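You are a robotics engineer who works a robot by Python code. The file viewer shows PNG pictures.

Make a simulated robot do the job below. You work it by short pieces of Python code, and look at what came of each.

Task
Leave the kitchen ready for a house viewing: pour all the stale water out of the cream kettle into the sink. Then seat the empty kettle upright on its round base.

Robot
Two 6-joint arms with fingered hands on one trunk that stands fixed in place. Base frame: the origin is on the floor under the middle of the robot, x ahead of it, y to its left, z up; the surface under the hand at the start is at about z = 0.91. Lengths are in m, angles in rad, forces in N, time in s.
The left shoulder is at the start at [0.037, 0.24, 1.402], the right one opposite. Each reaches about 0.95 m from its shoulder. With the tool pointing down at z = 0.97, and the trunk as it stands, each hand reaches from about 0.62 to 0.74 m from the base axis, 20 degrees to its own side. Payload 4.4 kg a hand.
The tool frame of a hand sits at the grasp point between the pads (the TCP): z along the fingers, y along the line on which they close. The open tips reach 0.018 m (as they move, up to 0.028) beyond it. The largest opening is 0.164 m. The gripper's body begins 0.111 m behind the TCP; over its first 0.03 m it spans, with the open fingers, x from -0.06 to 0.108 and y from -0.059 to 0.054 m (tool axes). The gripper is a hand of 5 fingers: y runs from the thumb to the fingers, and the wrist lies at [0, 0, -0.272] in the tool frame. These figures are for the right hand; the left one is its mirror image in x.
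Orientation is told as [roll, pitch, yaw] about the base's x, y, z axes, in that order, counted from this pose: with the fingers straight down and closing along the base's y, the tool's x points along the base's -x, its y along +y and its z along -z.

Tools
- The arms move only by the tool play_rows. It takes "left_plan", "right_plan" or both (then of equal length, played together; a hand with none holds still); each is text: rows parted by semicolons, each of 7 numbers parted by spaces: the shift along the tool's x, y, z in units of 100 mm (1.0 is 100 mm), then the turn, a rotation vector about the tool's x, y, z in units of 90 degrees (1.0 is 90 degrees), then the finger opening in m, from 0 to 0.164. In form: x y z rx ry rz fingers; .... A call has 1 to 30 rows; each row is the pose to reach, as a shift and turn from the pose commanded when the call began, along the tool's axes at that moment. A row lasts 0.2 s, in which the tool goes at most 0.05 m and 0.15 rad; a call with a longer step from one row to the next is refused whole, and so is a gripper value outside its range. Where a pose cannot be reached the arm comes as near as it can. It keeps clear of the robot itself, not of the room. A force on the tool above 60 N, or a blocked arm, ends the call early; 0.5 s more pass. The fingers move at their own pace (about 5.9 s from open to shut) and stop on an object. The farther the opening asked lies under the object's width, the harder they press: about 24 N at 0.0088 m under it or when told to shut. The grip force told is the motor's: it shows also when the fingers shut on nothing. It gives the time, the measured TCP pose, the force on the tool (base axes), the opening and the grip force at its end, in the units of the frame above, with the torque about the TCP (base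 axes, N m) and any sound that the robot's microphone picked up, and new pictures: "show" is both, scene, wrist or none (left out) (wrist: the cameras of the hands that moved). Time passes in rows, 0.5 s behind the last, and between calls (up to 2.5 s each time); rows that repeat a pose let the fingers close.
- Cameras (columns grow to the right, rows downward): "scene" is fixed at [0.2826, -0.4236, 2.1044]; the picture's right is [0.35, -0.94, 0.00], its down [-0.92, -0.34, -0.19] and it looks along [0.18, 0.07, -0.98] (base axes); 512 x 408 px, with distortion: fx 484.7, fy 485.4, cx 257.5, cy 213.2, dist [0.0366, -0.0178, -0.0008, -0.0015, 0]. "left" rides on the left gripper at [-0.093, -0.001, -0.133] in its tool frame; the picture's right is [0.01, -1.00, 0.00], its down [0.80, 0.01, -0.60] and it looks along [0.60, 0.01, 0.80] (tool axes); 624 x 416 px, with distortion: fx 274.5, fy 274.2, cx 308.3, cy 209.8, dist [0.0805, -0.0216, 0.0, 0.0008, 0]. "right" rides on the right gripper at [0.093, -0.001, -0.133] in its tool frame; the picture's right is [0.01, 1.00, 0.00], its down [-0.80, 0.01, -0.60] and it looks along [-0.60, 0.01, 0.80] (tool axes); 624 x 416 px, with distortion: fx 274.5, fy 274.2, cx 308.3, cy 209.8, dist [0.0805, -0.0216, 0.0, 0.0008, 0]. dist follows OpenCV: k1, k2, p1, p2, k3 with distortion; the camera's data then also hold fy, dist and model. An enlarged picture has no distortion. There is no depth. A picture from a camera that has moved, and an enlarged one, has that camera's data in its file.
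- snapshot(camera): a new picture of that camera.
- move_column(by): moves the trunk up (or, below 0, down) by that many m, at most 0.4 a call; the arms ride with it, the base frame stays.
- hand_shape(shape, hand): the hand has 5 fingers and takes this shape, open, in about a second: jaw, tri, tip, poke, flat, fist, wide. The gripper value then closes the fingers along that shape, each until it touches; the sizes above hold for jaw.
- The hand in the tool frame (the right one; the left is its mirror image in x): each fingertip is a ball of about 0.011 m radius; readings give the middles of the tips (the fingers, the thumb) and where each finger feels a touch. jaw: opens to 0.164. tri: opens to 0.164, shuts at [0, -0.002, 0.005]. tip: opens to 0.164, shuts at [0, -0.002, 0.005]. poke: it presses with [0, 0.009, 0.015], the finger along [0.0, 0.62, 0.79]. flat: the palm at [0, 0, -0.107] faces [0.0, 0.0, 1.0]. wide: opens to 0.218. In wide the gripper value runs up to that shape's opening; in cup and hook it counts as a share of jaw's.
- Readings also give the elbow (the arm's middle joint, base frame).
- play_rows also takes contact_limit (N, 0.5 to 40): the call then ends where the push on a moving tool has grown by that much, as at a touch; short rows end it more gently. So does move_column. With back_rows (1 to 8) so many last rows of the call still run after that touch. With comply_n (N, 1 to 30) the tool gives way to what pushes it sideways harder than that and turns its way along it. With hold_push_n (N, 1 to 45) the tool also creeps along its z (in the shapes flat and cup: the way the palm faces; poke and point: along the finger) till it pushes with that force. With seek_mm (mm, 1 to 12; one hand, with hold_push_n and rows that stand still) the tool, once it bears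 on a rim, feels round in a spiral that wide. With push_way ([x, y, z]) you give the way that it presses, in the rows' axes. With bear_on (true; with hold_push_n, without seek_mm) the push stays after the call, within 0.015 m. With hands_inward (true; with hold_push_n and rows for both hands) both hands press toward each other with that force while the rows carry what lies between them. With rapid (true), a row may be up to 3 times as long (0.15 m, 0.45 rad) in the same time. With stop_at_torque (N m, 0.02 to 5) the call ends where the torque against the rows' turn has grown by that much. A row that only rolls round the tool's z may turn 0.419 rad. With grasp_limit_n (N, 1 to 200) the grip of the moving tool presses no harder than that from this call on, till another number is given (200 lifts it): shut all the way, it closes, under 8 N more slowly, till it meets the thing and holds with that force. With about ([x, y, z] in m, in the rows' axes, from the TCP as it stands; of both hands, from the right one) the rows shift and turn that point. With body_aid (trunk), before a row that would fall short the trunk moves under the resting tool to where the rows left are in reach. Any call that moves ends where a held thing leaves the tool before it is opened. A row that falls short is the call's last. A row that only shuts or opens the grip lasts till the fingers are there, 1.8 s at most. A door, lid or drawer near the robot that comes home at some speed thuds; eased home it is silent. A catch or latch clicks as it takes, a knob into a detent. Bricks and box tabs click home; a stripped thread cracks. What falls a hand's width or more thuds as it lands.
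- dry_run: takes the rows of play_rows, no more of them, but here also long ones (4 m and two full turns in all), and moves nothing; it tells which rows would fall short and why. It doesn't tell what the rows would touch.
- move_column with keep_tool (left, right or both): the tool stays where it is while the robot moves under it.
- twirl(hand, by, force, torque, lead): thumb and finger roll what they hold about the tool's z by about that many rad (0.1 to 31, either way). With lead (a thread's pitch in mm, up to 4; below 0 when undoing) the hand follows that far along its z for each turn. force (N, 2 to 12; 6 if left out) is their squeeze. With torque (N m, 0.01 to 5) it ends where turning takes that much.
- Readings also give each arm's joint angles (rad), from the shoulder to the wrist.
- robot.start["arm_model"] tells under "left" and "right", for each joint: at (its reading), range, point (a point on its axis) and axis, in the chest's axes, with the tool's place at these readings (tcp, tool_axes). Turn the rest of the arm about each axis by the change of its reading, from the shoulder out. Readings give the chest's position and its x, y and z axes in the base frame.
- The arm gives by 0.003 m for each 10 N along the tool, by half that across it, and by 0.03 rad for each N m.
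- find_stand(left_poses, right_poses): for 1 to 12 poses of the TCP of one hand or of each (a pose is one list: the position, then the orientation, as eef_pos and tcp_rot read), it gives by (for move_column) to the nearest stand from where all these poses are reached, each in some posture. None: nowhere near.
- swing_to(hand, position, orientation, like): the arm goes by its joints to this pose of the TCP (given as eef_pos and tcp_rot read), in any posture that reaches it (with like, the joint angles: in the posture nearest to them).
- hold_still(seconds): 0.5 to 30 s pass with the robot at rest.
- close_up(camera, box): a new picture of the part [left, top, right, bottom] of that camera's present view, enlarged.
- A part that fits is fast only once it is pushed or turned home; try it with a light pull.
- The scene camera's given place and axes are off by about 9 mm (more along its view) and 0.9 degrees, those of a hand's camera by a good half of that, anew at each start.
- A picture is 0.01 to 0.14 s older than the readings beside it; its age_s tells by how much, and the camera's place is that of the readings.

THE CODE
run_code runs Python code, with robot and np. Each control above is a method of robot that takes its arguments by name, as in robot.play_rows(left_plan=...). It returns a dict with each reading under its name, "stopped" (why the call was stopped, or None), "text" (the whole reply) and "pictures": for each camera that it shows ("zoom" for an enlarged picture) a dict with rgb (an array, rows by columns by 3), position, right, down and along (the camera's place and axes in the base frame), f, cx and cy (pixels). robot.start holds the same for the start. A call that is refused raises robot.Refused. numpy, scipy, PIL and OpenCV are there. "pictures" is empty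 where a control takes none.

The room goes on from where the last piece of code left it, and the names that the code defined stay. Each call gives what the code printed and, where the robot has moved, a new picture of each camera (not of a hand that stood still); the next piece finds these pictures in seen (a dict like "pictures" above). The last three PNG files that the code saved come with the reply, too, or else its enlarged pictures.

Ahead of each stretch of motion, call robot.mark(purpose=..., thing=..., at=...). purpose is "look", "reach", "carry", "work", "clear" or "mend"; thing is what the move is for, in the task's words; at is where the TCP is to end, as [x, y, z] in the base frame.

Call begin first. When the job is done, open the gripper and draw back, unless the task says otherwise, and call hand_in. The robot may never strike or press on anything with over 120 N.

Request:
begin()

```text
The code runs in /workdir/runs/start0.
time_s: 0.0
left_eef_pos: [0.6527, 0.2424, 1.0118]
left_tcp_rot: [0.001, 0.001, -0.002]
left_ft_force: [-0.2, -0.3, -0.1]
left_wrist_torque: [0.0, 0.03, 0.02]
left_finger_gap: 0.1637
left_grip_force: 0.1
left_shape: jaw
left_fingertips: [[-0.043, 0.0923, 0.0056], [-0.014, 0.0931, 0.0056], [0.0143, 0.0929, 0.0058], [0.043, 0.0925, 0.0057], [0.0005, -0.0971, 0.0025]]
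left_joint angles: [0.89, 0.246, 0.0, 1.052, 0.283, -1.909, 1.712]
left_elbow: [0.3294, 0.2812, 1.2039]
right_eef_pos: [0.3935, -0.5538, 1.2157]
right_tcp_rot: [0.001, 0.004, 0.001]
right_ft_force: [-2.1, 1.0, 0.0]
right_wrist_torque: [0.01, 0.01, -0.04]
right_finger_gap: 0.1639
right_grip_force: 0.1
right_shape: jaw
right_fingertips: [[0.0432, 0.0927, 0.0072], [0.0142, 0.0927, 0.0076], [-0.0136, 0.0929, 0.0079], [-0.0431, 0.0937, 0.007], [0.0002, -0.0958, 0.0043]]
right_joint angles: [0.14, 1.728, 0.0, 1.749, -1.391, 1.67, 1.789]
right_elbow: [0.0583, -0.5932, 1.4542]
trunk travel left (down, up): [-0.646, 0.096]
chest position: [0.0088, -0.0031, 1.3932]
chest axes: [[1.0, 0.0002, -0.008], [-0.0002, 1.0, 0.0024], [0.008, -0.0024, 1.0]]
at 0 s; pictures: scene, right, left
```

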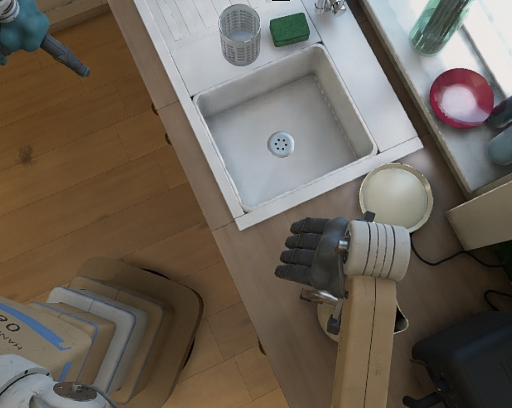

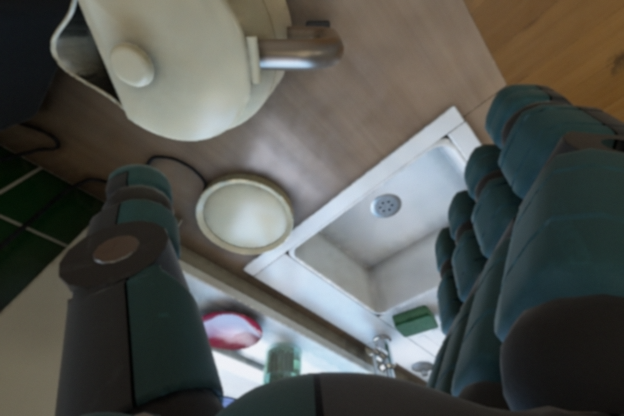

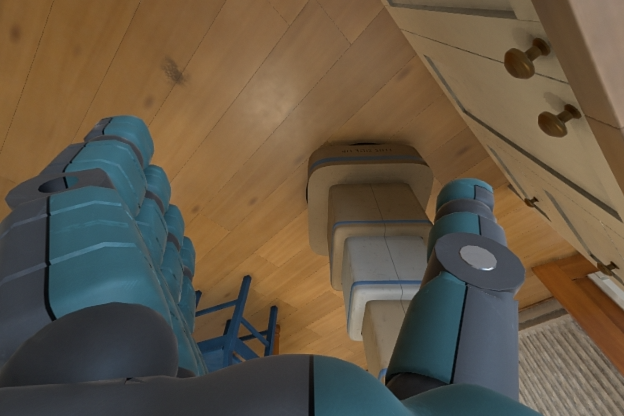

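```python
s=robot.start
for k,v in s.items():
    if k not in('pictures','text'): print(k,v)
for c,p in s['pictures'].items():
    print(c,{k:v for k,v in p.items() if k!='rgb'})
from PIL import Image
def save(p,name,sc=1):
    im=Image.fromarray(p['rgb'])
    if sc!=1: im=im.resize((int(im.width*sc),int(im.height*sc)),Image.BICUBIC)
    im.save(name)
save(s['pictures']['scene'],'s0.png',2.5)
save(s['pictures']['right'],'r0.png',2)
```

```text
stopped None
time_s 0.0
left_eef_pos [0.6527, 0.2424, 1.0118]
left_tcp_rot [0.001, 0.001, -0.002]
left_ft_force [-0.2, -0.3, -0.1]
left_wrist_torque [0.0, 0.03, 0.02]
left_finger_gap 0.1637
left_grip_force 0.1
left_shape jaw
left_fingertips [[-0.043, 0.0923, 0.0056], [-0.014, 0.0931, 0.0056], [0.0143, 0.0929, 0.0058], [0.043, 0.0925, 0.0057], [0.0005, -0.0971, 0.0025]]
left_joint angles [0.89, 0.246, 0.0, 1.052, 0.283, -1.909, 1.712]
left_elbow [0.3294, 0.2812, 1.2039]
right_eef_pos [0.3935, -0.5538, 1.2157]
right_tcp_rot [0.001, 0.004, 0.001]
right_ft_force [-2.1, 1.0, 0.0]
right_wrist_torque [0.01, 0.01, -0.04]
right_finger_gap 0.1639
right_grip_force 0.1
right_shape jaw
right_fingertips [[0.0432, 0.0927, 0.0072], [0.0142, 0.0927, 0.0076], [-0.0136, 0.0929, 0.0079], [-0.0431, 0.0937, 0.007], [0.0002, -0.0958, 0.0043]]
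right_joint angles [0.14, 1.728, 0.0, 1.749, -1.391, 1.67, 1.789]
right_elbow [0.0583, -0.5932, 1.4542]
trunk travel left (down, up) [-0.646, 0.096]
chest position [0.0088, -0.0031, 1.3932]
chest axes [[1.0, 0.0002, -0.008], [-0.0002, 1.0, 0.0024], [0.008, -0.0024, 1.0]]
arm_model {'left': {'at': [0.88925, 0.24592, 0.0, 1.05313, 0.28309, -1.91009, 1.71304], 'range': [[-1.15192, 2.96706], [-0.40143, 2.56563], [0.0, 0.0], [0.03491, 2.51327], [-2.86234, 2.86234], [-2.00713, 2.00713], [-3.00197, 3.00197]], 'point': [[0.0115, 0.1738, 0.0007], [0.028, 0.2435, 0.0082], [0.1107, 0.2576, -0.0568], [0.3228, 0.2834, -0.1854], [0.4312, 0.2766, -0.1771], [0.6374, 0.2473, -0.1005], [0.6381, 0.2471, -0.1555]], 'axis': [[0.0018, -0.9561, -0.2932], [0.6254, -0.2277, 0.7463], [0.0, 0.0, 0.0], [-0.0404, -0.9646, -0.2604], [-0.9291, 0.1322, -0.3454], [-0.1415, -0.9899, 0.0018], [-0.013, 0.0037, 0.9999]], 'slides': [False, False, False, False, False, False, False], 'tcp': [0.641, 0.2463, -0.3724], 'tool_axes': [[-0.9999, -0.0003, -0.013], [-0.0002, 1.0, -0.0037], [0.013, -0.0037, -0.9999]]}, 'right': {'at': [0.14032, 1.72805, 0.0, 1.74882, -1.39173, 1.67045, 1.78861], 'range': [[-1.15192, 2.96706], [-0.40143, 2.56563], [0.0, 0.0], [0.03491, 2.51327], [-2.86234, 2.86234], [-2.00713, 2.00713], [-3.00197, 3.00197]], 'point': [[0.0115, -0.167, 0.0015], [0.0145, -0.2389, 0.0019], [0.0165, -0.3436, 0.019], [0.0517, -0.5866, 0.063], [0.159, -0.5938, 0.08], [0.3744, -0.5459, 0.1042], [0.375, -0.546, 0.0492]], 'axis': [[-0.0018, -0.9546, 0.2979], [-0.9893, -0.0417, -0.1396], [0.0, 0.0, 0.0], [-0.1444, 0.156, 0.9771], [0.9703, 0.2158, 0.1089], [-0.2165, 0.9763, -0.0056], [0.0105, -0.0035, -0.9999]], 'slides': [False, False, False, False, False, False, False], 'tcp': [0.3773, -0.5468, -0.1678], 'tool_axes':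 [[-0.9999, -0.0004, -0.0105], [-0.0004, 1.0, -0.0035], [0.0105, -0.0035, -0.9999]]}}
scene {'position': array([ 0.2826, -0.4236,  2.1044]), 'right': array([ 0.3463, -0.9381,  0.    ]), 'down': array([-0.9205, -0.3398, -0.1931]), 'along': array([ 0.1811,  0.0669, -0.9812]), 'f': 484.7, 'cx': 257.5, 'cy': 213.2, 'fy': 485.4, 'dist': array([ 0.0366, -0.0178, -0.0008, -0.0015,  0.    ]), 'model': 'radial', 'age_s': 0.086}
right {'position': array([ 0.2993, -0.5542,  1.3492]), 'right': array([-0.0128,  0.9999,  0.0029]), 'down': array([0.8024, 0.0086, 0.5967]), 'along': array([ 0.5966,  0.01  , -0.8025]), 'f': 274.5, 'cx': 308.3, 'cy': 209.8, 'fy': 274.2, 'dist': array([ 0.0805, -0.0216,  0.    ,  0.0008,  0.    ]), 'model': 'radial', 'age_s': 0.064}
left {'position': array([0.7476, 0.2405, 1.1446]), 'right': array([-0.0114, -0.9999, -0.0016]), 'down': array([-0.8001,  0.0081,  0.5998]), 'along': array([-0.5998,  0.0081, -0.8002]), 'f': 274.5, 'cx': 308.3, 'cy': 209.8, 'fy': 274.2, 'dist': array([ 0.0805, -0.0216,  0.    ,  0.0008,  0.    ]), 'model': 'radial', 'age_s': 0.088}
at 0 s; pictures: s0.png, r0.png
```

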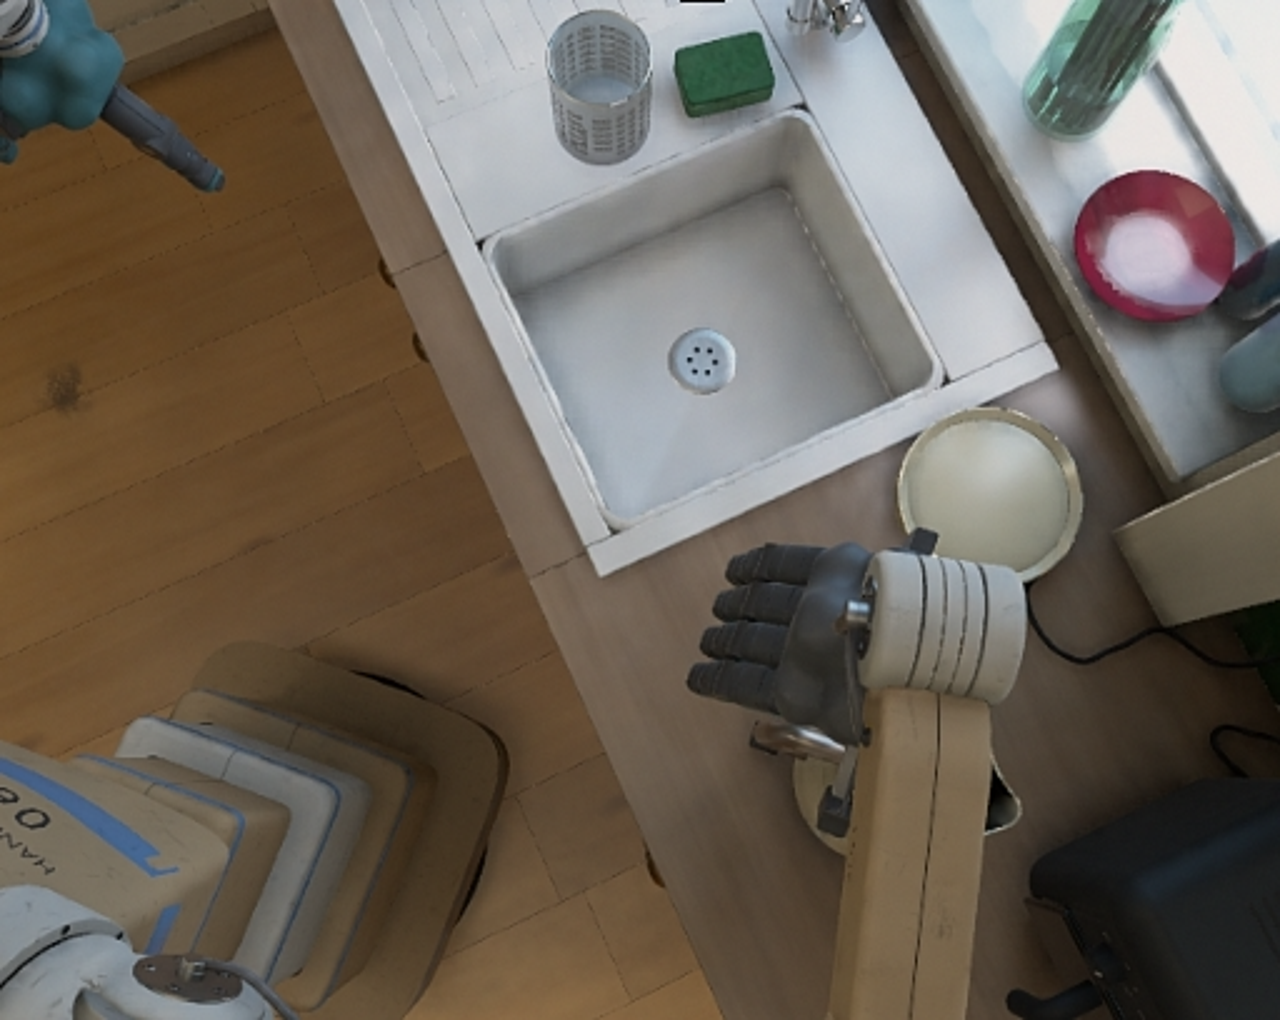

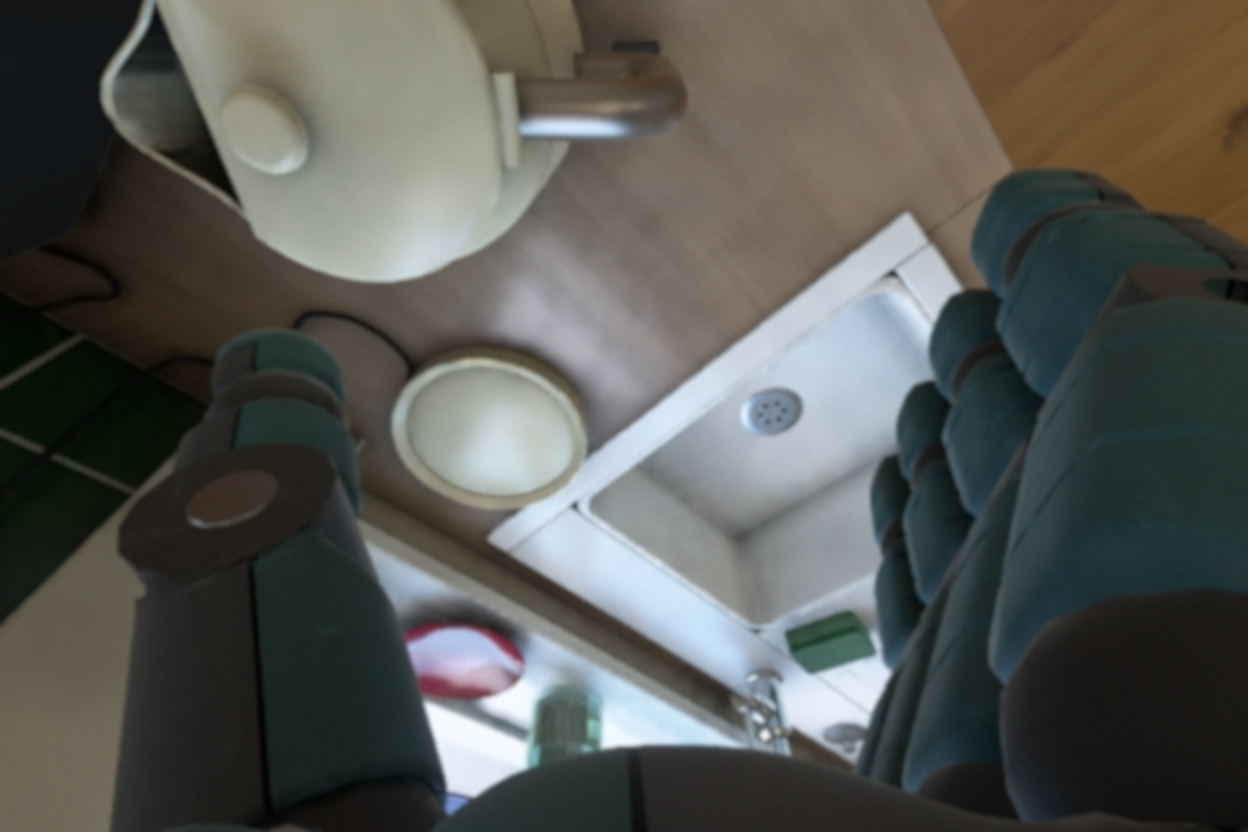

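```python
import cv2
from scipy.spatial.transform import Rotation as Rot
def ray(p,u,v):
    K=np.array([[p['f'],0,p['cx']],[0,p.get('fy',p['f']),p['cy']],[0,0,1]])
    d=p.get('dist',None)
    if d is None: d=np.zeros(5)
    x,y=cv2.undistortPoints(np.array([[[u,v]]],float),K,np.array(d,float))[0,0]
    r=np.array(p['right'])*x+np.array(p['down'])*y+np.array(p['along'])
    return np.array(p['position']),r/np.linalg.norm(r)
def onz(p,u,v,z):
    o,r=ray(p,u,v); return o+r*(z-o[2])/r[2]
def proj(p,P):
    P=np.atleast_2d(P)-np.array(p['position'])
    R=np.array([p['right'],p['down'],p['along']]);C=P@R.T
    K=np.array([[p['f'],0,p['cx']],[0,p.get('fy',p['f']),p['cy']],[0,0,1]])
    d=p.get('dist',None)
    if d is None: d=np.zeros(5)
    return cv2.projectPoints(C,np.zeros(3),np.zeros(3),K,np.array(d,float))[0][:,0]
def tri(*obs):
    A=np.zeros((3,3));b=np.zeros(3);rs=[]
    for p,u,v in obs:
        o,r=ray(p,u,v);M=np.eye(3)-np.outer(r,r);A+=M;b+=M@o;rs.append((o,M))
    X=np.linalg.solve(A,b)
    return X,[float(np.linalg.norm(M@(X-o))) for o,M in rs]
np.set_printoptions(precision=4,suppress=True)
S0=s['pictures']['scene'];R0=s['pictures']['right']
z1=robot.close_up(camera='scene',box=[290,250,420,360])['pictures']['zoom']
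z2=robot.close_up(camera='right',box=[200,0,380,120])['pictures']['zoom']
z3=robot.close_up(camera='scene',box=[340,145,460,245])['pictures']['zoom']
for z in(z1,z2,z3): print({k:(v if k!='rgb' else v.shape) for k,v in z.items()})
save(z1,'a.png',1.5);save(z2,'b.png',1.5);save(z3,'c.png',1.5)
```

```text
{'position': array([ 0.2826, -0.4236,  2.1044]), 'right': array([ 0.3463, -0.9381,  0.    ]), 'down': array([-0.9205, -0.3398, -0.1931]), 'along': array([ 0.1811,  0.0669, -0.9812]), 'f': 1812.2, 'cx': -107.9, 'cy': -137.1, 'age_s': 0.086, 'rgb': (410, 512, 3)}
{'position': array([ 0.2993, -0.5542,  1.3492]), 'right': array([-0.0128,  0.9999,  0.0029]), 'down': array([0.8024, 0.0086, 0.5967]), 'along': array([ 0.5966,  0.01  , -0.8025]), 'f': 966.8, 'cx': 374.8, 'cy': 715.6, 'age_s': 0.064, 'rgb': (414, 624, 3)}
{'position': array([ 0.2826, -0.4236,  2.1044]), 'right': array([ 0.3463, -0.9381,  0.    ]), 'down': array([-0.9205, -0.3398, -0.1931]), 'along': array([ 0.1811,  0.0669, -0.9812]), 'f': 1990.6, 'cx': -327.5, 'cy': 278.9, 'age_s': 0.086, 'rgb': (410, 512, 3)}
at 0 s; pictures: a.png, b.png, c.png
```

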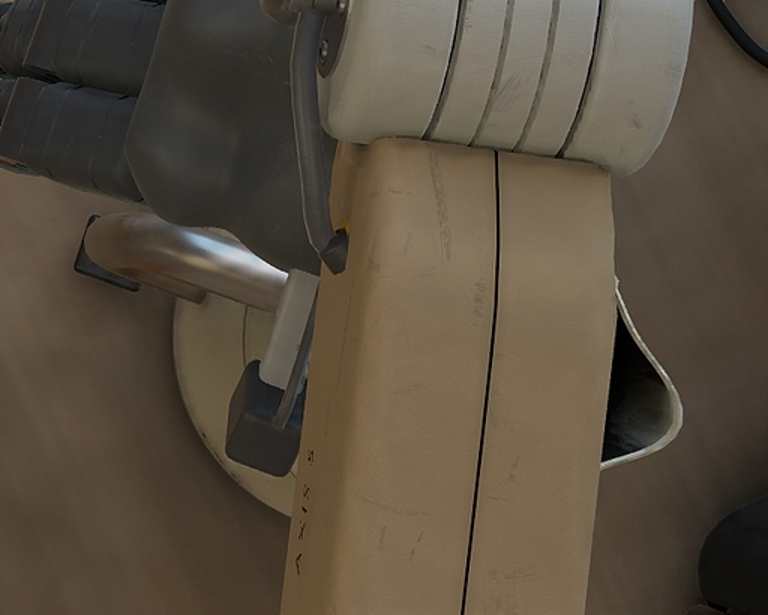

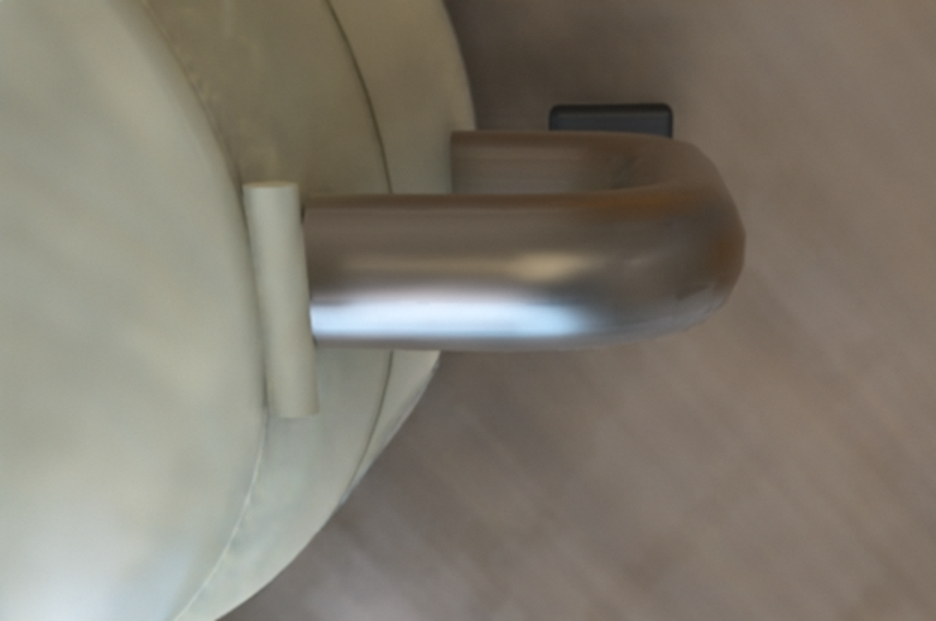

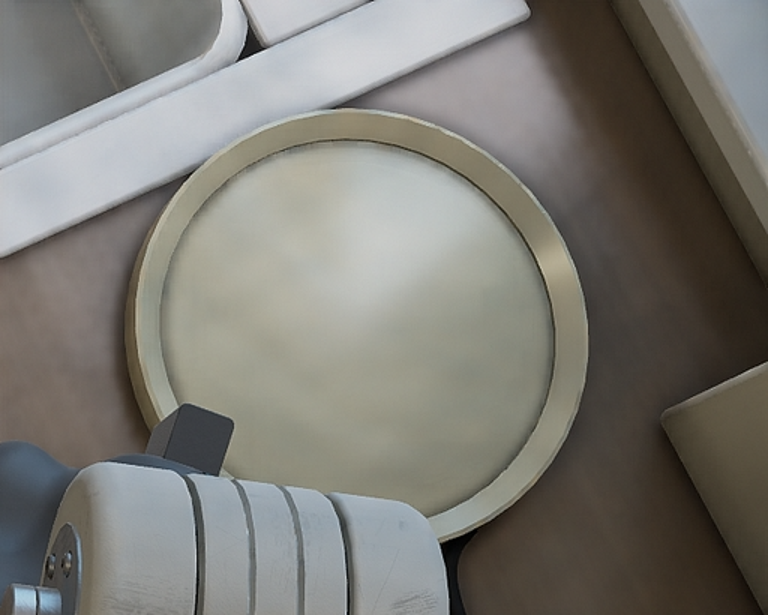

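```python
pairs={'sinkNear':((601/2.5,576/2.5),(908/2,211/2)),
'sinkFar':((1058/2.5,367/2.5),(488/2,540/2)),
'drain':((702/2.5,360/2.5),(771/2,411/2)),
'base':((990/2.5,495/2.5),(489/2,430/2)),
'spout':((1021/2.5,811/2.5),(102/2,95/2)),
'handleback':((755/2.5,734/2.5),(686/2,95/2)),
'seam':((530/2.5,580/2.5),(1010/2,172/2)),
'sinkfarleftcorner':((805/2.5,106/2.5),(757/2,630/2)),
}
for k,(a,b) in pairs.items():
    print(k,tri((S0,*a),(R0,*b)), onz(S0,*a,0.91),onz(R0,*b,0.91))
z4=robot.close_up(camera='right',box=[30,0,260,150])['pictures']['zoom']
z5=robot.close_up(camera='right',box=[170,150,350,290])['pictures']['zoom']
z6=robot.close_up(camera='scene',box=[170,0,440,240])['pictures']['zoom']
save(z4,'a.png',1.5);save(z5,'b.png',1.5);save(z6,'c.png',2)
```

```text
sinkNear (array([ 0.4453, -0.311 ,  0.8687]), [0.008144481486360376, 0.008144481486360268]) [ 0.4473 -0.3173  0.91  ] [ 0.4255 -0.3298  0.91  ]
sinkFar (array([ 0.8179, -0.6931,  0.8983]), [0.0086468337741659, 0.008646833774165795]) [ 0.8135 -0.6819  0.91  ] [ 0.8046 -0.6982  0.91  ]
drain (array([ 0.7697, -0.3197,  0.6919]), [0.00013730585555042757, 0.0001373058555502201]) [ 0.6944 -0.3357  0.91  ] [ 0.6137 -0.3976  0.91  ]
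base (array([ 0.6712, -0.6758,  0.8713]), [0.011824429542285792, 0.011824429542285674]) [ 0.6606 -0.6565  0.91  ] [ 0.6402 -0.677   0.91  ]
spout (array([ 0.3414, -0.7062,  1.1505]), [0.014211176096598367, 0.01421117609659833]) [ 0.3739 -0.7753  0.91  ] [ 0.3611 -0.8935  0.91  ]
handleback (array([ 0.3492, -0.5094,  0.9406]), [0.0030045063118670544, 0.0030045063118671763]) [ 0.3539 -0.5126  0.91  ] [ 0.3498 -0.5052  0.91  ]
seam (array([ 0.4152, -0.2457,  0.8752]), [0.008014468829359297, 0.008014468829359089]) [ 0.4191 -0.2524  0.91  ] [ 0.3993 -0.2672  0.91  ]
sinkfarleftcorner (array([ 1.0131, -0.3426,  0.8898]), [0.0007399191710477152, 0.0007399191710475823]) [ 1.0006 -0.3433  0.91  ] [ 0.9822 -0.3525  0.91  ]
at 0 s; pictures: a.png, b.png, c.png
```

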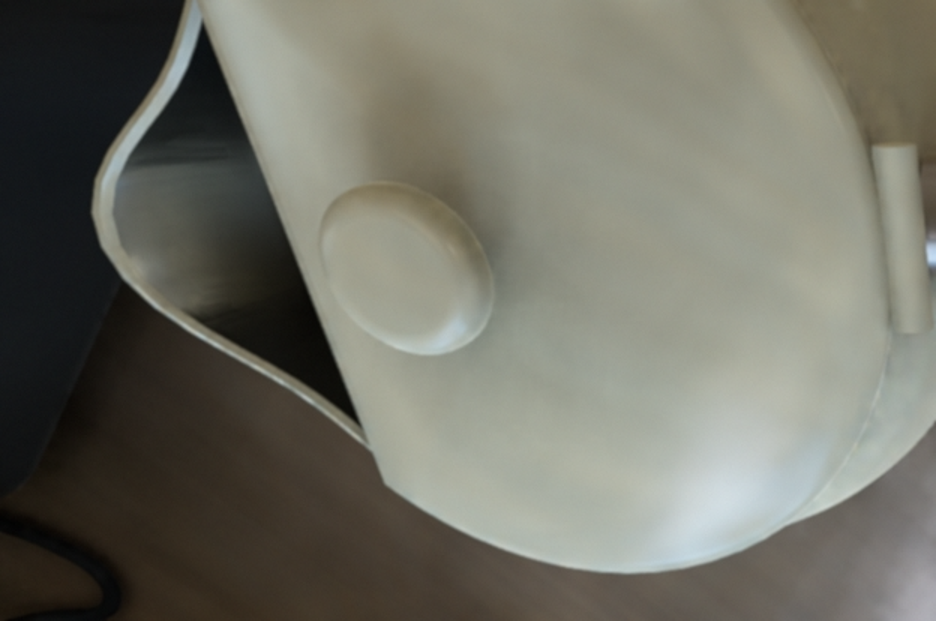

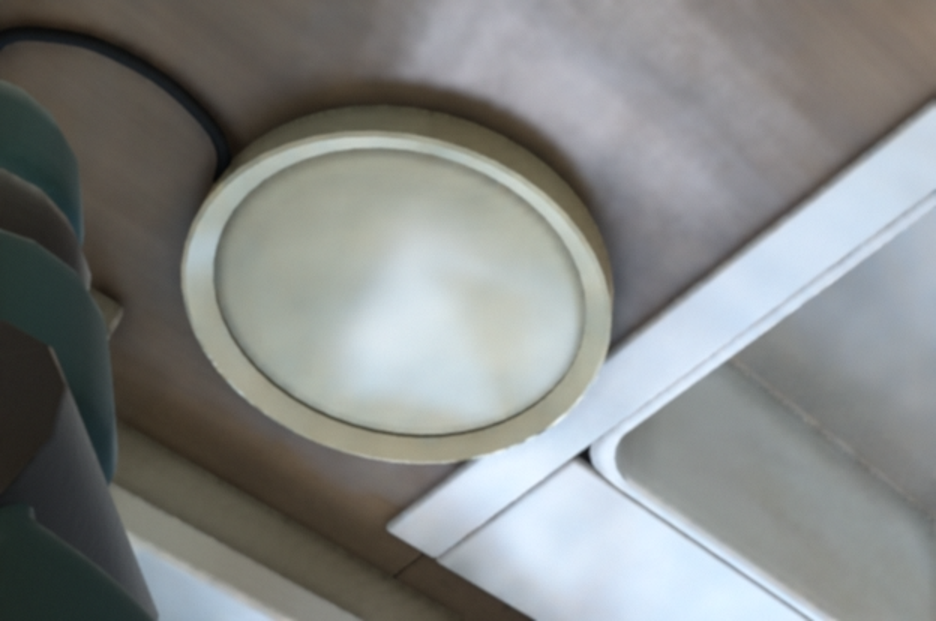

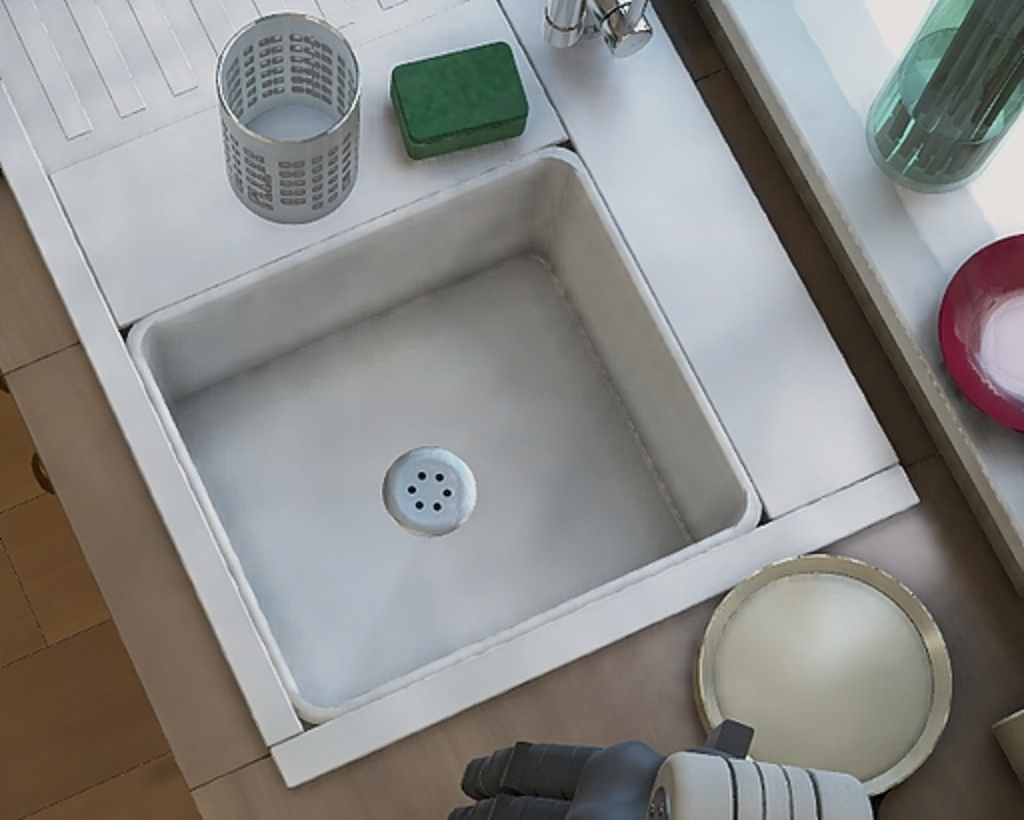

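```python
def fitc(P):
    P=np.array(P)[:,:2];A=np.c_[2*P,np.ones(len(P))];b=(P**2).sum(1)
    x=np.linalg.lstsq(A,b,rcond=None)[0];r=np.sqrt(x[2]+x[0]**2+x[1]**2)
    return x[:2],round(r,4),np.round(np.linalg.norm(P-x[:2],axis=1)-r,4)
outer=[(182,275),(215,185),(290,142),(370,131),(470,149),(560,205),(611,310),(575,403),(500,450),(420,463),(320,440),(230,375)]
inner=[(216,275),(260,185),(375,149),(480,170),(560,240),(584,310),(540,400),(430,436),(320,410),(245,350)]
for z in(0.92,0.93,0.94):
    print(z,fitc([onz(z5,u/1.5,v/1.5,z) for u,v in outer]),fitc([onz(z5,u/1.5,v/1.5,z) for u,v in inner]))
so=[(135,320),(190,178),(350,109),(500,160),(589,330),(540,480),(450,538),(160,420)]
si=[(161,320),(220,190),(345,140),(480,185),(554,340),(500,475),(200,445)]
for z in(0.92,0.94):
    print(z,fitc([onz(z3,u/1.5,v/1.5,z) for u,v in so]),fitc([onz(z3,u/1.5,v/1.5,z) for u,v in si]))
kb=[(443,0),(465,60),(475,125),(440,355),(400,435),(340,510),(280,570),(220,618)]
for z in(0.91,0.92,0.94,0.96): print('kb',z,fitc([onz(z2,u/1.5,v/1.5,z) for u,v in kb]))
lid=[(385,485),(470,535),(620,573),(720,557),(810,505),(870,410),(888,330),(860,130),(790,0)]
for z in(1.08,1.1,1.12,1.14): 
    print('lid',z,fitc([onz(z4,u/1.5,v/1.5,z) for u,v in lid]),'spout',onz(z4,93/1.5,210/1.5,z),'hinge',onz(z2,271/1.5,184/1.5,z),onz(z2,293/1.5,416/1.5,z))
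for nm,uv in {'a':(130,328),'b':(570,142),'c':(765,522),'d':(305,730)}.items(): print(nm,onz(z6,uv[0]/2,uv[1]/2,0.915))
for uv in [(270,0),(530,580),(720,1015)]: print('edge',onz(S0,uv[0]/2.5,uv[1]/2.5,0.91))
print('switch',tri((z1,75/1.5,270/1.5),(z2,672/1.5,104/1.5)),tri((z1,137/1.5,292/1.5),(z2,551/1.5,104/1.5)))
```

```text
0.92 (array([ 0.6458, -0.6735]), np.float64(0.0945), array([ 0.0007,  0.0015, -0.    , -0.0008, -0.0004,  0.0002,  0.0002,
       -0.0006,  0.0001,  0.0014, -0.0003, -0.002 ])) (array([ 0.6414, -0.6717]), np.float64(0.0811), array([ 0.0004,  0.0003, -0.0003,  0.0007, -0.0008, -0.0003,  0.0005,
        0.0007, -0.0007, -0.0005]))
0.93 (array([ 0.6378, -0.6707]), np.float64(0.0923), array([ 0.0006,  0.0014, -0.    , -0.0008, -0.0004,  0.0002,  0.0002,
       -0.0005,  0.0001,  0.0014, -0.0003, -0.002 ])) (array([ 0.6334, -0.669 ]), np.float64(0.0792), array([ 0.0004,  0.0003, -0.0003,  0.0007, -0.0008, -0.0003,  0.0005,
        0.0006, -0.0007, -0.0004]))
0.94 (array([ 0.6297, -0.6679]), np.float64(0.0901), array([ 0.0006,  0.0014, -0.    , -0.0007, -0.0004,  0.0002,  0.0002,
       -0.0005,  0.0001,  0.0014, -0.0003, -0.002 ])) (array([ 0.6254, -0.6662]), np.float64(0.0773), array([ 0.0003,  0.0003, -0.0003,  0.0007, -0.0008, -0.0003,  0.0005,
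        0.0006, -0.0007, -0.0004]))
0.92 (array([ 0.657 , -0.6555]), np.float64(0.0923), array([ 0.0002, -0.0002, -0.0001,  0.0004, -0.0004,  0.0004, -0.0004,
        0.0001])) (array([ 0.6547, -0.6542]), np.float64(0.0804), array([-0.0005, -0.0007,  0.0002,  0.001 , -0.0008, -0.0001,  0.0009]))
0.94 (array([ 0.6507, -0.6516]), np.float64(0.0908), array([ 0.0002, -0.0002, -0.0001,  0.0004, -0.0003,  0.0004, -0.0004,
        0.0001])) (array([ 0.6485, -0.6503]), np.float64(0.0791), array([-0.0005, -0.0007,  0.0002,  0.001 , -0.0008, -0.0001,  0.0009]))
kb 0.91 (array([ 0.3289, -0.7109]), np.float64(0.1342), array([-0.0022,  0.0008,  0.002 ,  0.0009, -0.0004, -0.0022, -0.0011,
        0.0021]))
kb 0.92 (array([ 0.3282, -0.7073]), np.float64(0.1311), array([-0.0021,  0.0008,  0.002 ,  0.0009, -0.0004, -0.0021, -0.0011,
        0.0021]))
kb 0.94 (array([ 0.3268, -0.7002]), np.float64(0.125), array([-0.002 ,  0.0007,  0.0019,  0.0008, -0.0004, -0.002 , -0.0011,
        0.002 ]))
kb 0.96 (array([ 0.3255, -0.6931]), np.float64(0.1189), array([-0.0019,  0.0007,  0.0018,  0.0008, -0.0004, -0.0019, -0.001 ,
        0.0019]))
lid 1.08 (array([ 0.3427, -0.6736]), np.float64(0.0709), array([ 0.0002, -0.0001, -0.    , -0.0004,  0.0003,  0.0001, -0.    ,
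        0.0001, -0.0001])) spout [ 0.3373 -0.7625  1.08  ] hinge [ 0.324  -0.5993  1.08  ] [ 0.3583 -0.5992  1.08  ]
lid 1.1 (array([ 0.3395, -0.6648]), np.float64(0.0656), array([ 0.0001, -0.    , -0.    , -0.0003,  0.0003,  0.0001, -0.    ,
        0.0001, -0.0001])) spout [ 0.3345 -0.747   1.1   ] hinge [ 0.3221 -0.596   1.1   ] [ 0.3539 -0.5959  1.1   ]
lid 1.12 (array([ 0.3363, -0.6559]), np.float64(0.0604), array([ 0.0001, -0.    , -0.    , -0.0003,  0.0002,  0.0001, -0.    ,
        0.0001, -0.0001])) spout [ 0.3317 -0.7316  1.12  ] hinge [ 0.3203 -0.5926  1.12  ] [ 0.3495 -0.5925  1.12  ]
lid 1.14 (array([ 0.333, -0.647]), np.float64(0.0551), array([ 0.0001, -0.    , -0.    , -0.0003,  0.0002,  0.0001, -0.    ,
        0.0001, -0.0001])) spout [ 0.3289 -0.7161  1.14  ] hinge [ 0.3185 -0.5893  1.14  ] [ 0.3451 -0.5892  1.14  ]
a [ 0.7353 -0.0784  0.915 ]
b [ 0.9986 -0.3432  0.915 ]
c [ 0.7555 -0.5793  0.915 ]
d [ 0.489  -0.3133  0.915 ]
edge [0.9155 0.2426 0.91  ]
edge [ 0.4191 -0.2524  0.91  ]
edge [ 0.1006 -0.5664  0.91  ]
switch (array([ 0.3362, -0.5183,  0.8104]), [0.0103487865400521, 0.0103487865400522]) (array([ 0.3404, -0.556 ,  0.7361]), [0.010333766719382178, 0.010333766719382268])
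at 0 s; pictures: none, as the robot has not moved
```

```python
from scipy.optimize import least_squares
AM=s['arm_model']['right']
R00=np.diag([-1.,1,-1])
def rpy2R(r): return Rot.from_euler('xyz',r).as_matrix()@R00
def R2rpy(R): return Rot.from_matrix(R@R00.T).as_euler('xyz')
chest=[np.array(s['chest position']),np.array(s['chest axes']).T]
def fk(q,ch=None,full=False):
    ch=ch or chest
    R=np.eye(3);t=np.zeros(3);pts=[]
    for i in range(7):
        p=np.array(AM['point'][i]);a=np.array(AM['axis'][i])
        pts.append(ch[0]+ch[1]@(R@p+t))
        if np.linalg.norm(a)<.5: continue
        Ri=Rot.from_rotvec(a/np.linalg.norm(a)*(q[i]-AM['at'][i])).as_matrix()
        t=t+R@(p-Ri@p);R=R@Ri
    P=ch[0]+ch[1]@(R@np.array(AM['tcp'])+t);Rt=ch[1]@R@np.array(AM['tool_axes']).T
    return (P,Rt,pts) if full else (P,Rt)
q0=np.array(s['right_joint angles'])
print(fk(q0,full=True))
idx=[0,1,3,4,5,6];lo=np.array(AM['range'])[idx,0];hi=np.array(AM['range'])[idx,1]
def ik(P,R,qi,ch=None):
    def f(x):
        q=np.zeros(7);q[idx]=x;p,r=fk(q,ch)
        return np.r_[p-P,0.3*Rot.from_matrix(r@R.T).as_rotvec()]
    r=least_squares(f,np.clip(np.array(qi)[idx],lo+1e-4,hi-1e-4),bounds=(lo,hi),max_nfev=60)
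    q=np.zeros(7);q[idx]=r.x
    return q,np.linalg.norm(r.fun)
def ikall(P,R,ch=None,n=14):
    rng=np.random.default_rng(0);out=[]
    for i in range(n):
        qi=np.zeros(7);qi[idx]=rng.uniform(lo,hi)
        q,e=ik(P,R,qi,ch)
        if e<2e-3 and not any(np.abs(q-o).max()<.05 for o in out): out.append(q)
    return out
def Rgrasp(az,dn=0):
    az=np.radians(az);dn=np.radians(dn)
    z=np.array([np.cos(az)*np.cos(dn),np.sin(az)*np.cos(dn),-np.sin(dn)])
    y=np.array([np.sin(az),-np.cos(az),0]);x=np.cross(y,z)
    return np.c_[x,y,z]
for az in(-90,-70,-45,-20,0):
  for dn in(0,20):
    for q in ikall(np.array([0.35,-0.52,1.03]),Rgrasp(az,dn)):
        print(az,dn,q,fk(q,full=True)[2][3])
```

```text
(array([ 0.3848, -0.5492,  1.2209]), array([[-1.    , -0.0004,  0.0024],
       [-0.0003,  1.    , -0.0003],
       [-0.0024, -0.0003, -1.    ]]), [array([ 0.0203, -0.1701,  1.3942]), array([ 0.0234, -0.242 ,  1.3944]), array([ 0.0255, -0.3467,  1.4112]), array([ 0.0611, -0.5898,  1.4543]), array([ 0.1685, -0.5971,  1.4704]), array([ 0.3841, -0.5492,  1.493 ]), array([ 0.3843, -0.5491,  1.438 ])])
-90 0 [-0.0788 -0.006   0.      1.714   1.5673  1.5471 -0.0662] [ 0.0223 -0.2404  1.0393]
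-90 20 [-0.049   0.0687  0.      1.9695  1.9695  1.7009 -0.3253] [ 0.0327 -0.2667  1.0404]
-90 20 [-0.0487  0.0684  0.      1.969  -1.1726 -1.7006  2.8165] [ 0.0328 -0.2666  1.0403]
-70 0 [-0.3359 -0.0257  0.      1.926   1.5786  1.1163 -0.0369] [-0.0686 -0.2302  1.0501]
-70 20 [-0.2927  0.0694  0.      2.1789 -1.0215 -1.3409  2.6924] [-0.0562 -0.2647  1.0479]
-70 20 [-0.293   0.07    0.      2.1793  2.1208  1.3413 -0.4492] [-0.0563 -0.2649  1.0479]
-45 0 [-0.5927  0.188   0.      2.0514  1.6659  0.7075  0.1477] [-0.1628 -0.2946  1.0914]
-45 0 [-0.5925  0.1875  0.      2.0508 -1.4769 -0.7072 -2.9931] [-0.1627 -0.2944  1.0913]
-45 20 [-0.5753  0.3822  0.      2.3079  2.4646  0.997  -0.4171] [-0.1576 -0.3612  1.1079]
-45 20 [-0.5751  0.381   0.      2.3077 -0.6777 -0.9965  2.7238] [-0.1575 -0.3608  1.1077]
-20 0 [-0.7439  0.5804  0.      1.9878  1.3522  0.5029  0.8209] [-0.2018 -0.4141  1.1701]
-20 0 [-0.7437  0.58    0.      1.9871 -1.7911 -0.5028 -2.3192] [-0.2018 -0.4139  1.17  ]
-20 20 [-0.8159  0.917   0.      2.2365  2.4242  0.6056  0.0813] [-0.1843 -0.5007  1.2512]
0 0 [-0.768   0.841   0.      1.8091  0.7195  0.5763  1.6444] [-0.1831 -0.4851  1.2254]
0 0 [-0.7678  0.841   0.      1.8083 -2.4231 -0.5766 -1.496 ] [-0.183  -0.4851  1.2253]
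0 20 [-0.9278  1.2368  0.      2.0512  1.6124  0.4008  1.0483] [-0.1458 -0.5562  1.3433]
0 20 [-0.9276  1.236   0.      2.0506 -1.5313 -0.4002 -2.0918] [-0.146  -0.5561  1.3431]
at 0 s; pictures: none, as the robot has not moved
```

```python
for nm,P,az,dn in [('pre',(0.20,-0.49,1.07),-15,0),('pre',(0.22,-0.50,1.07),-15,5),('pre',(0.22,-0.49,1.07),-25,0),('pre',(0.25,-0.51,1.04),-12,0),('g',(0.335,-0.532,1.03),-12,0),('lift',(0.335,-0.532,1.12),-12,0),
   ('mid',(0.5,-0.35,1.1),0,0),('sink',(0.7,-0.15,1.08),0,0),('sink',(0.65,-0.15,1.08),20,0),('sink',(0.72,-0.17,1.08),-12,0),('base',(0.66,-0.54,1.05),-12,0),('base',(0.64,-0.54,1.05),0,0)]:
    for q in ikall(np.array(P),Rgrasp(az,dn)):
        print(nm,P,az,dn,q,fk(q,full=True)[2][3])
za=robot.close_up(camera='scene',box=[0,0,110,90])['pictures']['zoom']
zb=robot.close_up(camera='scene',box=[380,190,512,408])['pictures']['zoom']
zc=robot.close_up(camera='scene',box=[265,205,365,305])['pictures']['zoom']
save(za,'a.png',1.5);save(zb,'b.png',2);save(zc,'c.png',1.5)
```

```text
pre (0.22, -0.49, 1.07) -25 0 [-1.1163  0.4689  0.      2.2034  1.1294  0.6214  0.9655] [-0.2987 -0.3488  1.2511]
pre (0.22, -0.49, 1.07) -25 0 [-1.1161  0.4686  0.      2.2027 -2.0134 -0.6214 -2.1749] [-0.2986 -0.3488  1.251 ]
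pre (0.25, -0.51, 1.04) -12 0 [-1.0226  0.701   0.      1.9898  0.9225  0.6736  1.3364] [-0.2598 -0.4289  1.258 ]
pre (0.25, -0.51, 1.04) -12 0 [-1.0224  0.7009  0.      1.9891 -2.22   -0.6738 -1.8042] [-0.2598 -0.4289  1.2579]
g (0.335, -0.532, 1.03) -12 0 [-0.8013  0.7351  0.      1.9115  1.0827  0.547   1.2204] [-0.2041 -0.4551  1.2105]
g (0.335, -0.532, 1.03) -12 0 [-0.8011  0.7348  0.      1.9107 -2.0604 -0.5471 -1.9198] [-0.204  -0.4551  1.2105]
lift (0.335, -0.532, 1.12) -12 0 [-0.9738  1.1065  0.      2.1643  1.5847  0.7722  0.9508] [-0.1823 -0.5315  1.3232]
lift (0.335, -0.532, 1.12) -12 0 [-0.9735  1.1056  0.      2.1637 -1.5582 -0.7714 -2.1901] [-0.1825 -0.5313  1.3229]
mid (0.5, -0.35, 1.1) 0 0 [-0.4046  0.3795  0.      2.1379 -0.1976 -0.1651  2.1387] [-0.099  -0.3678  1.0832]
sink (0.7, -0.15, 1.08) 0 0 [ 0.1555 -0.1977  0.      1.5911  2.6954  0.172  -1.3233] [ 0.1016 -0.17    1.0557]
sink (0.7, -0.15, 1.08) 0 0 [ 0.1555 -0.1983  0.      1.5913 -0.4474 -0.1721  1.819 ] [ 0.1016 -0.1699  1.0557]
sink (0.65, -0.15, 1.08) 20 0 [ 0.0504  0.0197  0.      1.7338  1.0464 -0.3891  0.5798] [ 0.0687 -0.2485  1.0425]
sink (0.65, -0.15, 1.08) 20 0 [ 0.0504  0.0196  0.      1.7332 -2.0934  0.3889 -2.5637] [ 0.0687 -0.2485  1.0425]
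sink (0.72, -0.17, 1.08) -12 0 [ 0.2458 -0.2407  0.      1.4668  1.7346  0.334  -0.4121] [ 0.1286 -0.1527  1.067 ]
sink (0.72, -0.17, 1.08) -12 0 [ 0.246  -0.241   0.      1.4662 -1.4092 -0.334   2.7314] [ 0.1287 -0.1526  1.0671]
base (0.66, -0.54, 1.05) -12 0 [0.0634 0.597  0.     1.3933 1.5732 0.1558 0.6022] [ 0.0735 -0.4401  1.1042]
base (0.66, -0.54, 1.05) -12 0 [ 0.0635  0.5966  0.      1.3927 -1.5732 -0.1558 -2.5349] [ 0.0735 -0.44    1.1042]
base (0.64, -0.54, 1.05) 0 0 [ 0.0162  0.7095  0.      1.335  -0.0222  0.2222  2.3018] [ 0.0564 -0.4723  1.1264]
at 0 s; pictures: a.png, b.png, c.png
```

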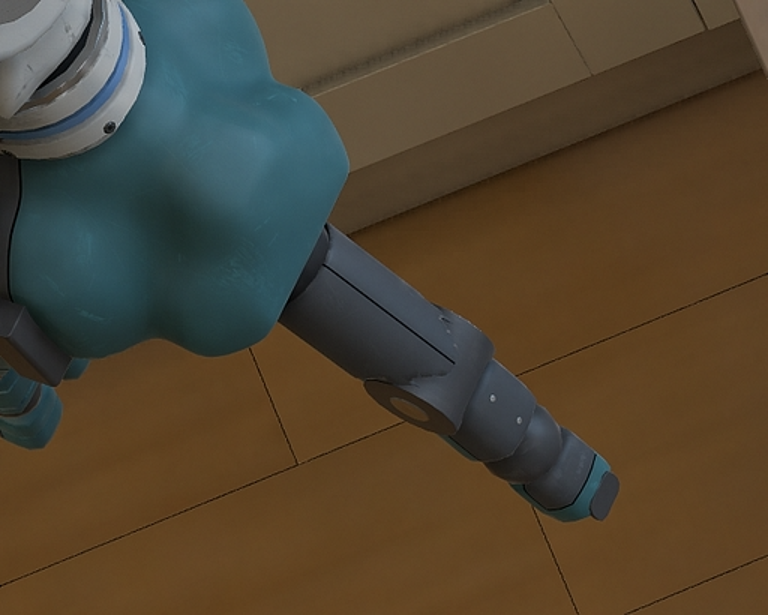

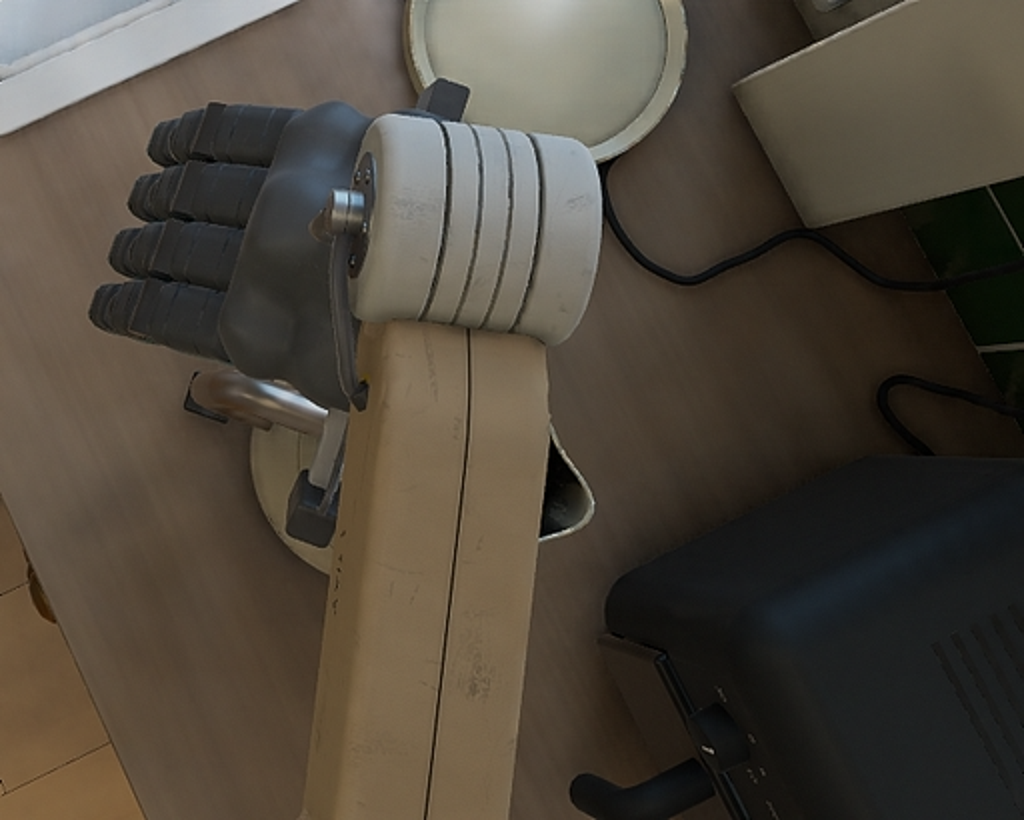

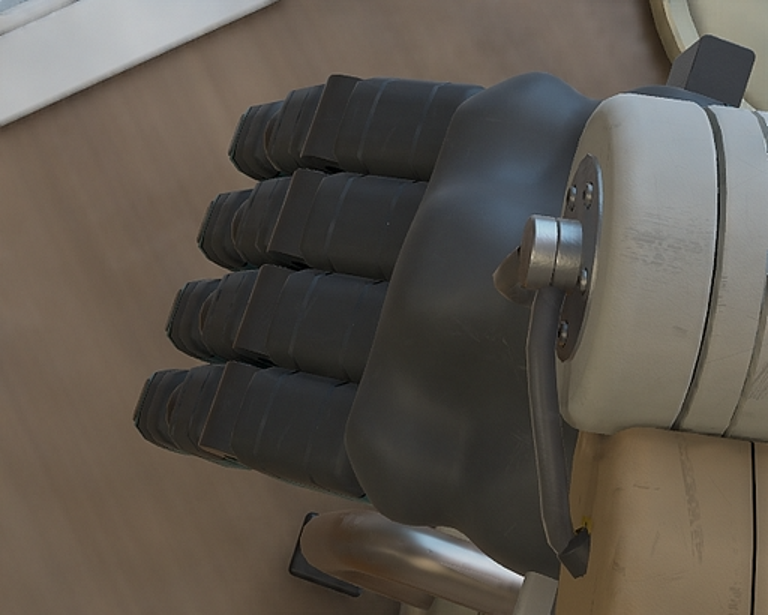

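```python
from scipy.spatial.transform import Slerp
print('board corner',tri((zb,735/2,85/2),(z5,122/1.5,310/1.5)))
for z in (0.95,1.05,1.15,1.25): print('fryer',z,onz(zb,605/2,600/2,z),onz(zb,572/2,790/2,z),onz(zb,750/2,620/2,z),onz(zb,865/2,458/2,z))
cmd=[np.array(s['right_eef_pos']),rpy2R(s['right_tcp_rot'])]
off=cmd[0]-fk(q0)[0]
def rows(poses,base=None):
    P0,R0_=base or cmd;out=[]
    for P,R,g in poses:
        d=R0_.T@(P-P0)*10;rv=Rot.from_matrix(R0_.T@R).as_rotvec()/(np.pi/2)
        out.append(' '.join('%.4f'%x for x in [*d,*rv,g]))
    return '; '.join(out)
def steps(poses,base=None):
    pr=base or cmd;o=[]
    for P,R,g in poses:
        o.append((np.linalg.norm(P-pr[0]),Rot.from_matrix(pr[1].T@R).magnitude()));pr=(P,R)
    return np.array(o)
Ppre=np.array([0.235,-0.497,1.06]);Rpre=Rgrasp(-20,0)
qpre,e=ik(Ppre,Rpre,[-1.1,.5,0,2.2,1.1,.6,1.]);print(qpre,e)
for t in np.linspace(0,1,13):
    q=q0+(qpre-q0)*t;P,R,pts=fk(q,full=True)
    print(round(t,2),P,'z',R[:,2],'x',R[:,0],'el',pts[3],'wr',pts[5])
```

```text
board corner (array([ 0.6656, -0.7975,  0.9013]), [0.011767392977784796, 0.011767392977784823])
fryer 0.95 [ 0.3199 -0.7862  0.95  ] [ 0.208  -0.7994  0.95  ] [ 0.3391 -0.8721  0.95  ] [ 0.4566 -0.9122  0.95  ]
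fryer 1.05 [ 0.3166 -0.7548  1.05  ] [ 0.2145 -0.7668  1.05  ] [ 0.3342 -0.8333  1.05  ] [ 0.4416 -0.8699  1.05  ]
fryer 1.15 [ 0.3134 -0.7234  1.15  ] [ 0.2209 -0.7343  1.15  ] [ 0.3293 -0.7944  1.15  ] [ 0.4265 -0.8276  1.15  ]
fryer 1.25 [ 0.3102 -0.692   1.25  ] [ 0.2274 -0.7017  1.25  ] [ 0.3244 -0.7556  1.25  ] [ 0.4114 -0.7853  1.25  ]
[-1.0792  0.5754  0.      2.1341  1.0877  0.6382  1.0775] 1.46752922683877e-14
0.0 [ 0.3848 -0.5492  1.2209] z [ 0.0024 -0.0003 -1.    ] x [-1.     -0.0003 -0.0024] el [ 0.0611 -0.5898  1.4543] wr [ 0.3841 -0.5492  1.493 ]
0.08 [ 0.3636 -0.4693  1.1678] z [-0.0622  0.3075 -0.9495] x [-0.9964 -0.0745  0.0411] el [ 0.0554 -0.5947  1.417 ] wr [ 0.3804 -0.553   1.426 ]
0.17 [ 0.3393 -0.3935  1.1436] z [-0.1025  0.5884 -0.802 ] x [-0.9935 -0.1003  0.0533] el [ 0.0425 -0.596   1.3803] wr [ 0.3671 -0.5536  1.3618]
0.25 [ 0.3198 -0.3302  1.1446] z [-0.0934  0.8111 -0.5773] x [-0.9956 -0.0714  0.0608] el [ 0.0231 -0.5935  1.3454] wr [ 0.3452 -0.5509  1.3016]
0.33 [ 0.3101 -0.2862  1.1629] z [-0.0216  0.9508 -0.3089] x [-0.996   0.0064  0.0893] el [-0.0023 -0.587   1.3137] wr [ 0.3159 -0.5449  1.2468]
0.42 [ 0.311  -0.2656  1.1882] z [ 0.112   0.993  -0.0373] x [-0.9807  0.1165  0.1568] el [-0.0328 -0.5762  1.286 ] wr [ 0.2805 -0.5357  1.1983]
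0.5 [ 0.32   -0.2689  1.2106] z [0.2923 0.9356 0.1977] x [-0.934   0.2349  0.2692] el [-0.0673 -0.5611  1.2635] wr [ 0.2404 -0.5234  1.1568]
0.58 [ 0.3316 -0.2935  1.2218] z [0.4936 0.7897 0.3641] x [-0.8442  0.3346  0.4188] el [-0.1045 -0.5417  1.2466] wr [ 0.1972 -0.5083  1.1227]
0.67 [ 0.3389 -0.3338  1.2167] z [0.6859 0.5772 0.4431] x [-0.7086  0.3911  0.5873] el [-0.1431 -0.5181  1.2358] wr [ 0.1522 -0.4908  1.0962]
0.75 [ 0.3356 -0.3821  1.1942] z [0.8408 0.3275 0.431 ] x [-0.5355  0.3871  0.7506] el [-0.1817 -0.4904  1.2315] wr [ 0.1068 -0.4711  1.077 ]
0.83 [ 0.3175 -0.4301  1.1569] z [0.9383 0.0725 0.3382] x [-0.3432  0.3158  0.8845] el [-0.219  -0.4589  1.2333] wr [ 0.0622 -0.4498  1.065 ]
0.92 [ 0.2833 -0.4703  1.11  ] z [ 0.9698 -0.1581  0.1857] x [-0.1562  0.1819  0.9708] el [-0.2535 -0.424   1.2412] wr [ 0.0194 -0.4273  1.0596]
1.0 [ 0.235 -0.497  1.06 ] z [ 0.9397 -0.342   0.    ] x [-0. -0.  1.] el [-0.2841 -0.3862  1.2545] wr [-0.0206 -0.4039  1.0601]
at 0 s; pictures: none, as the robot has not moved
```

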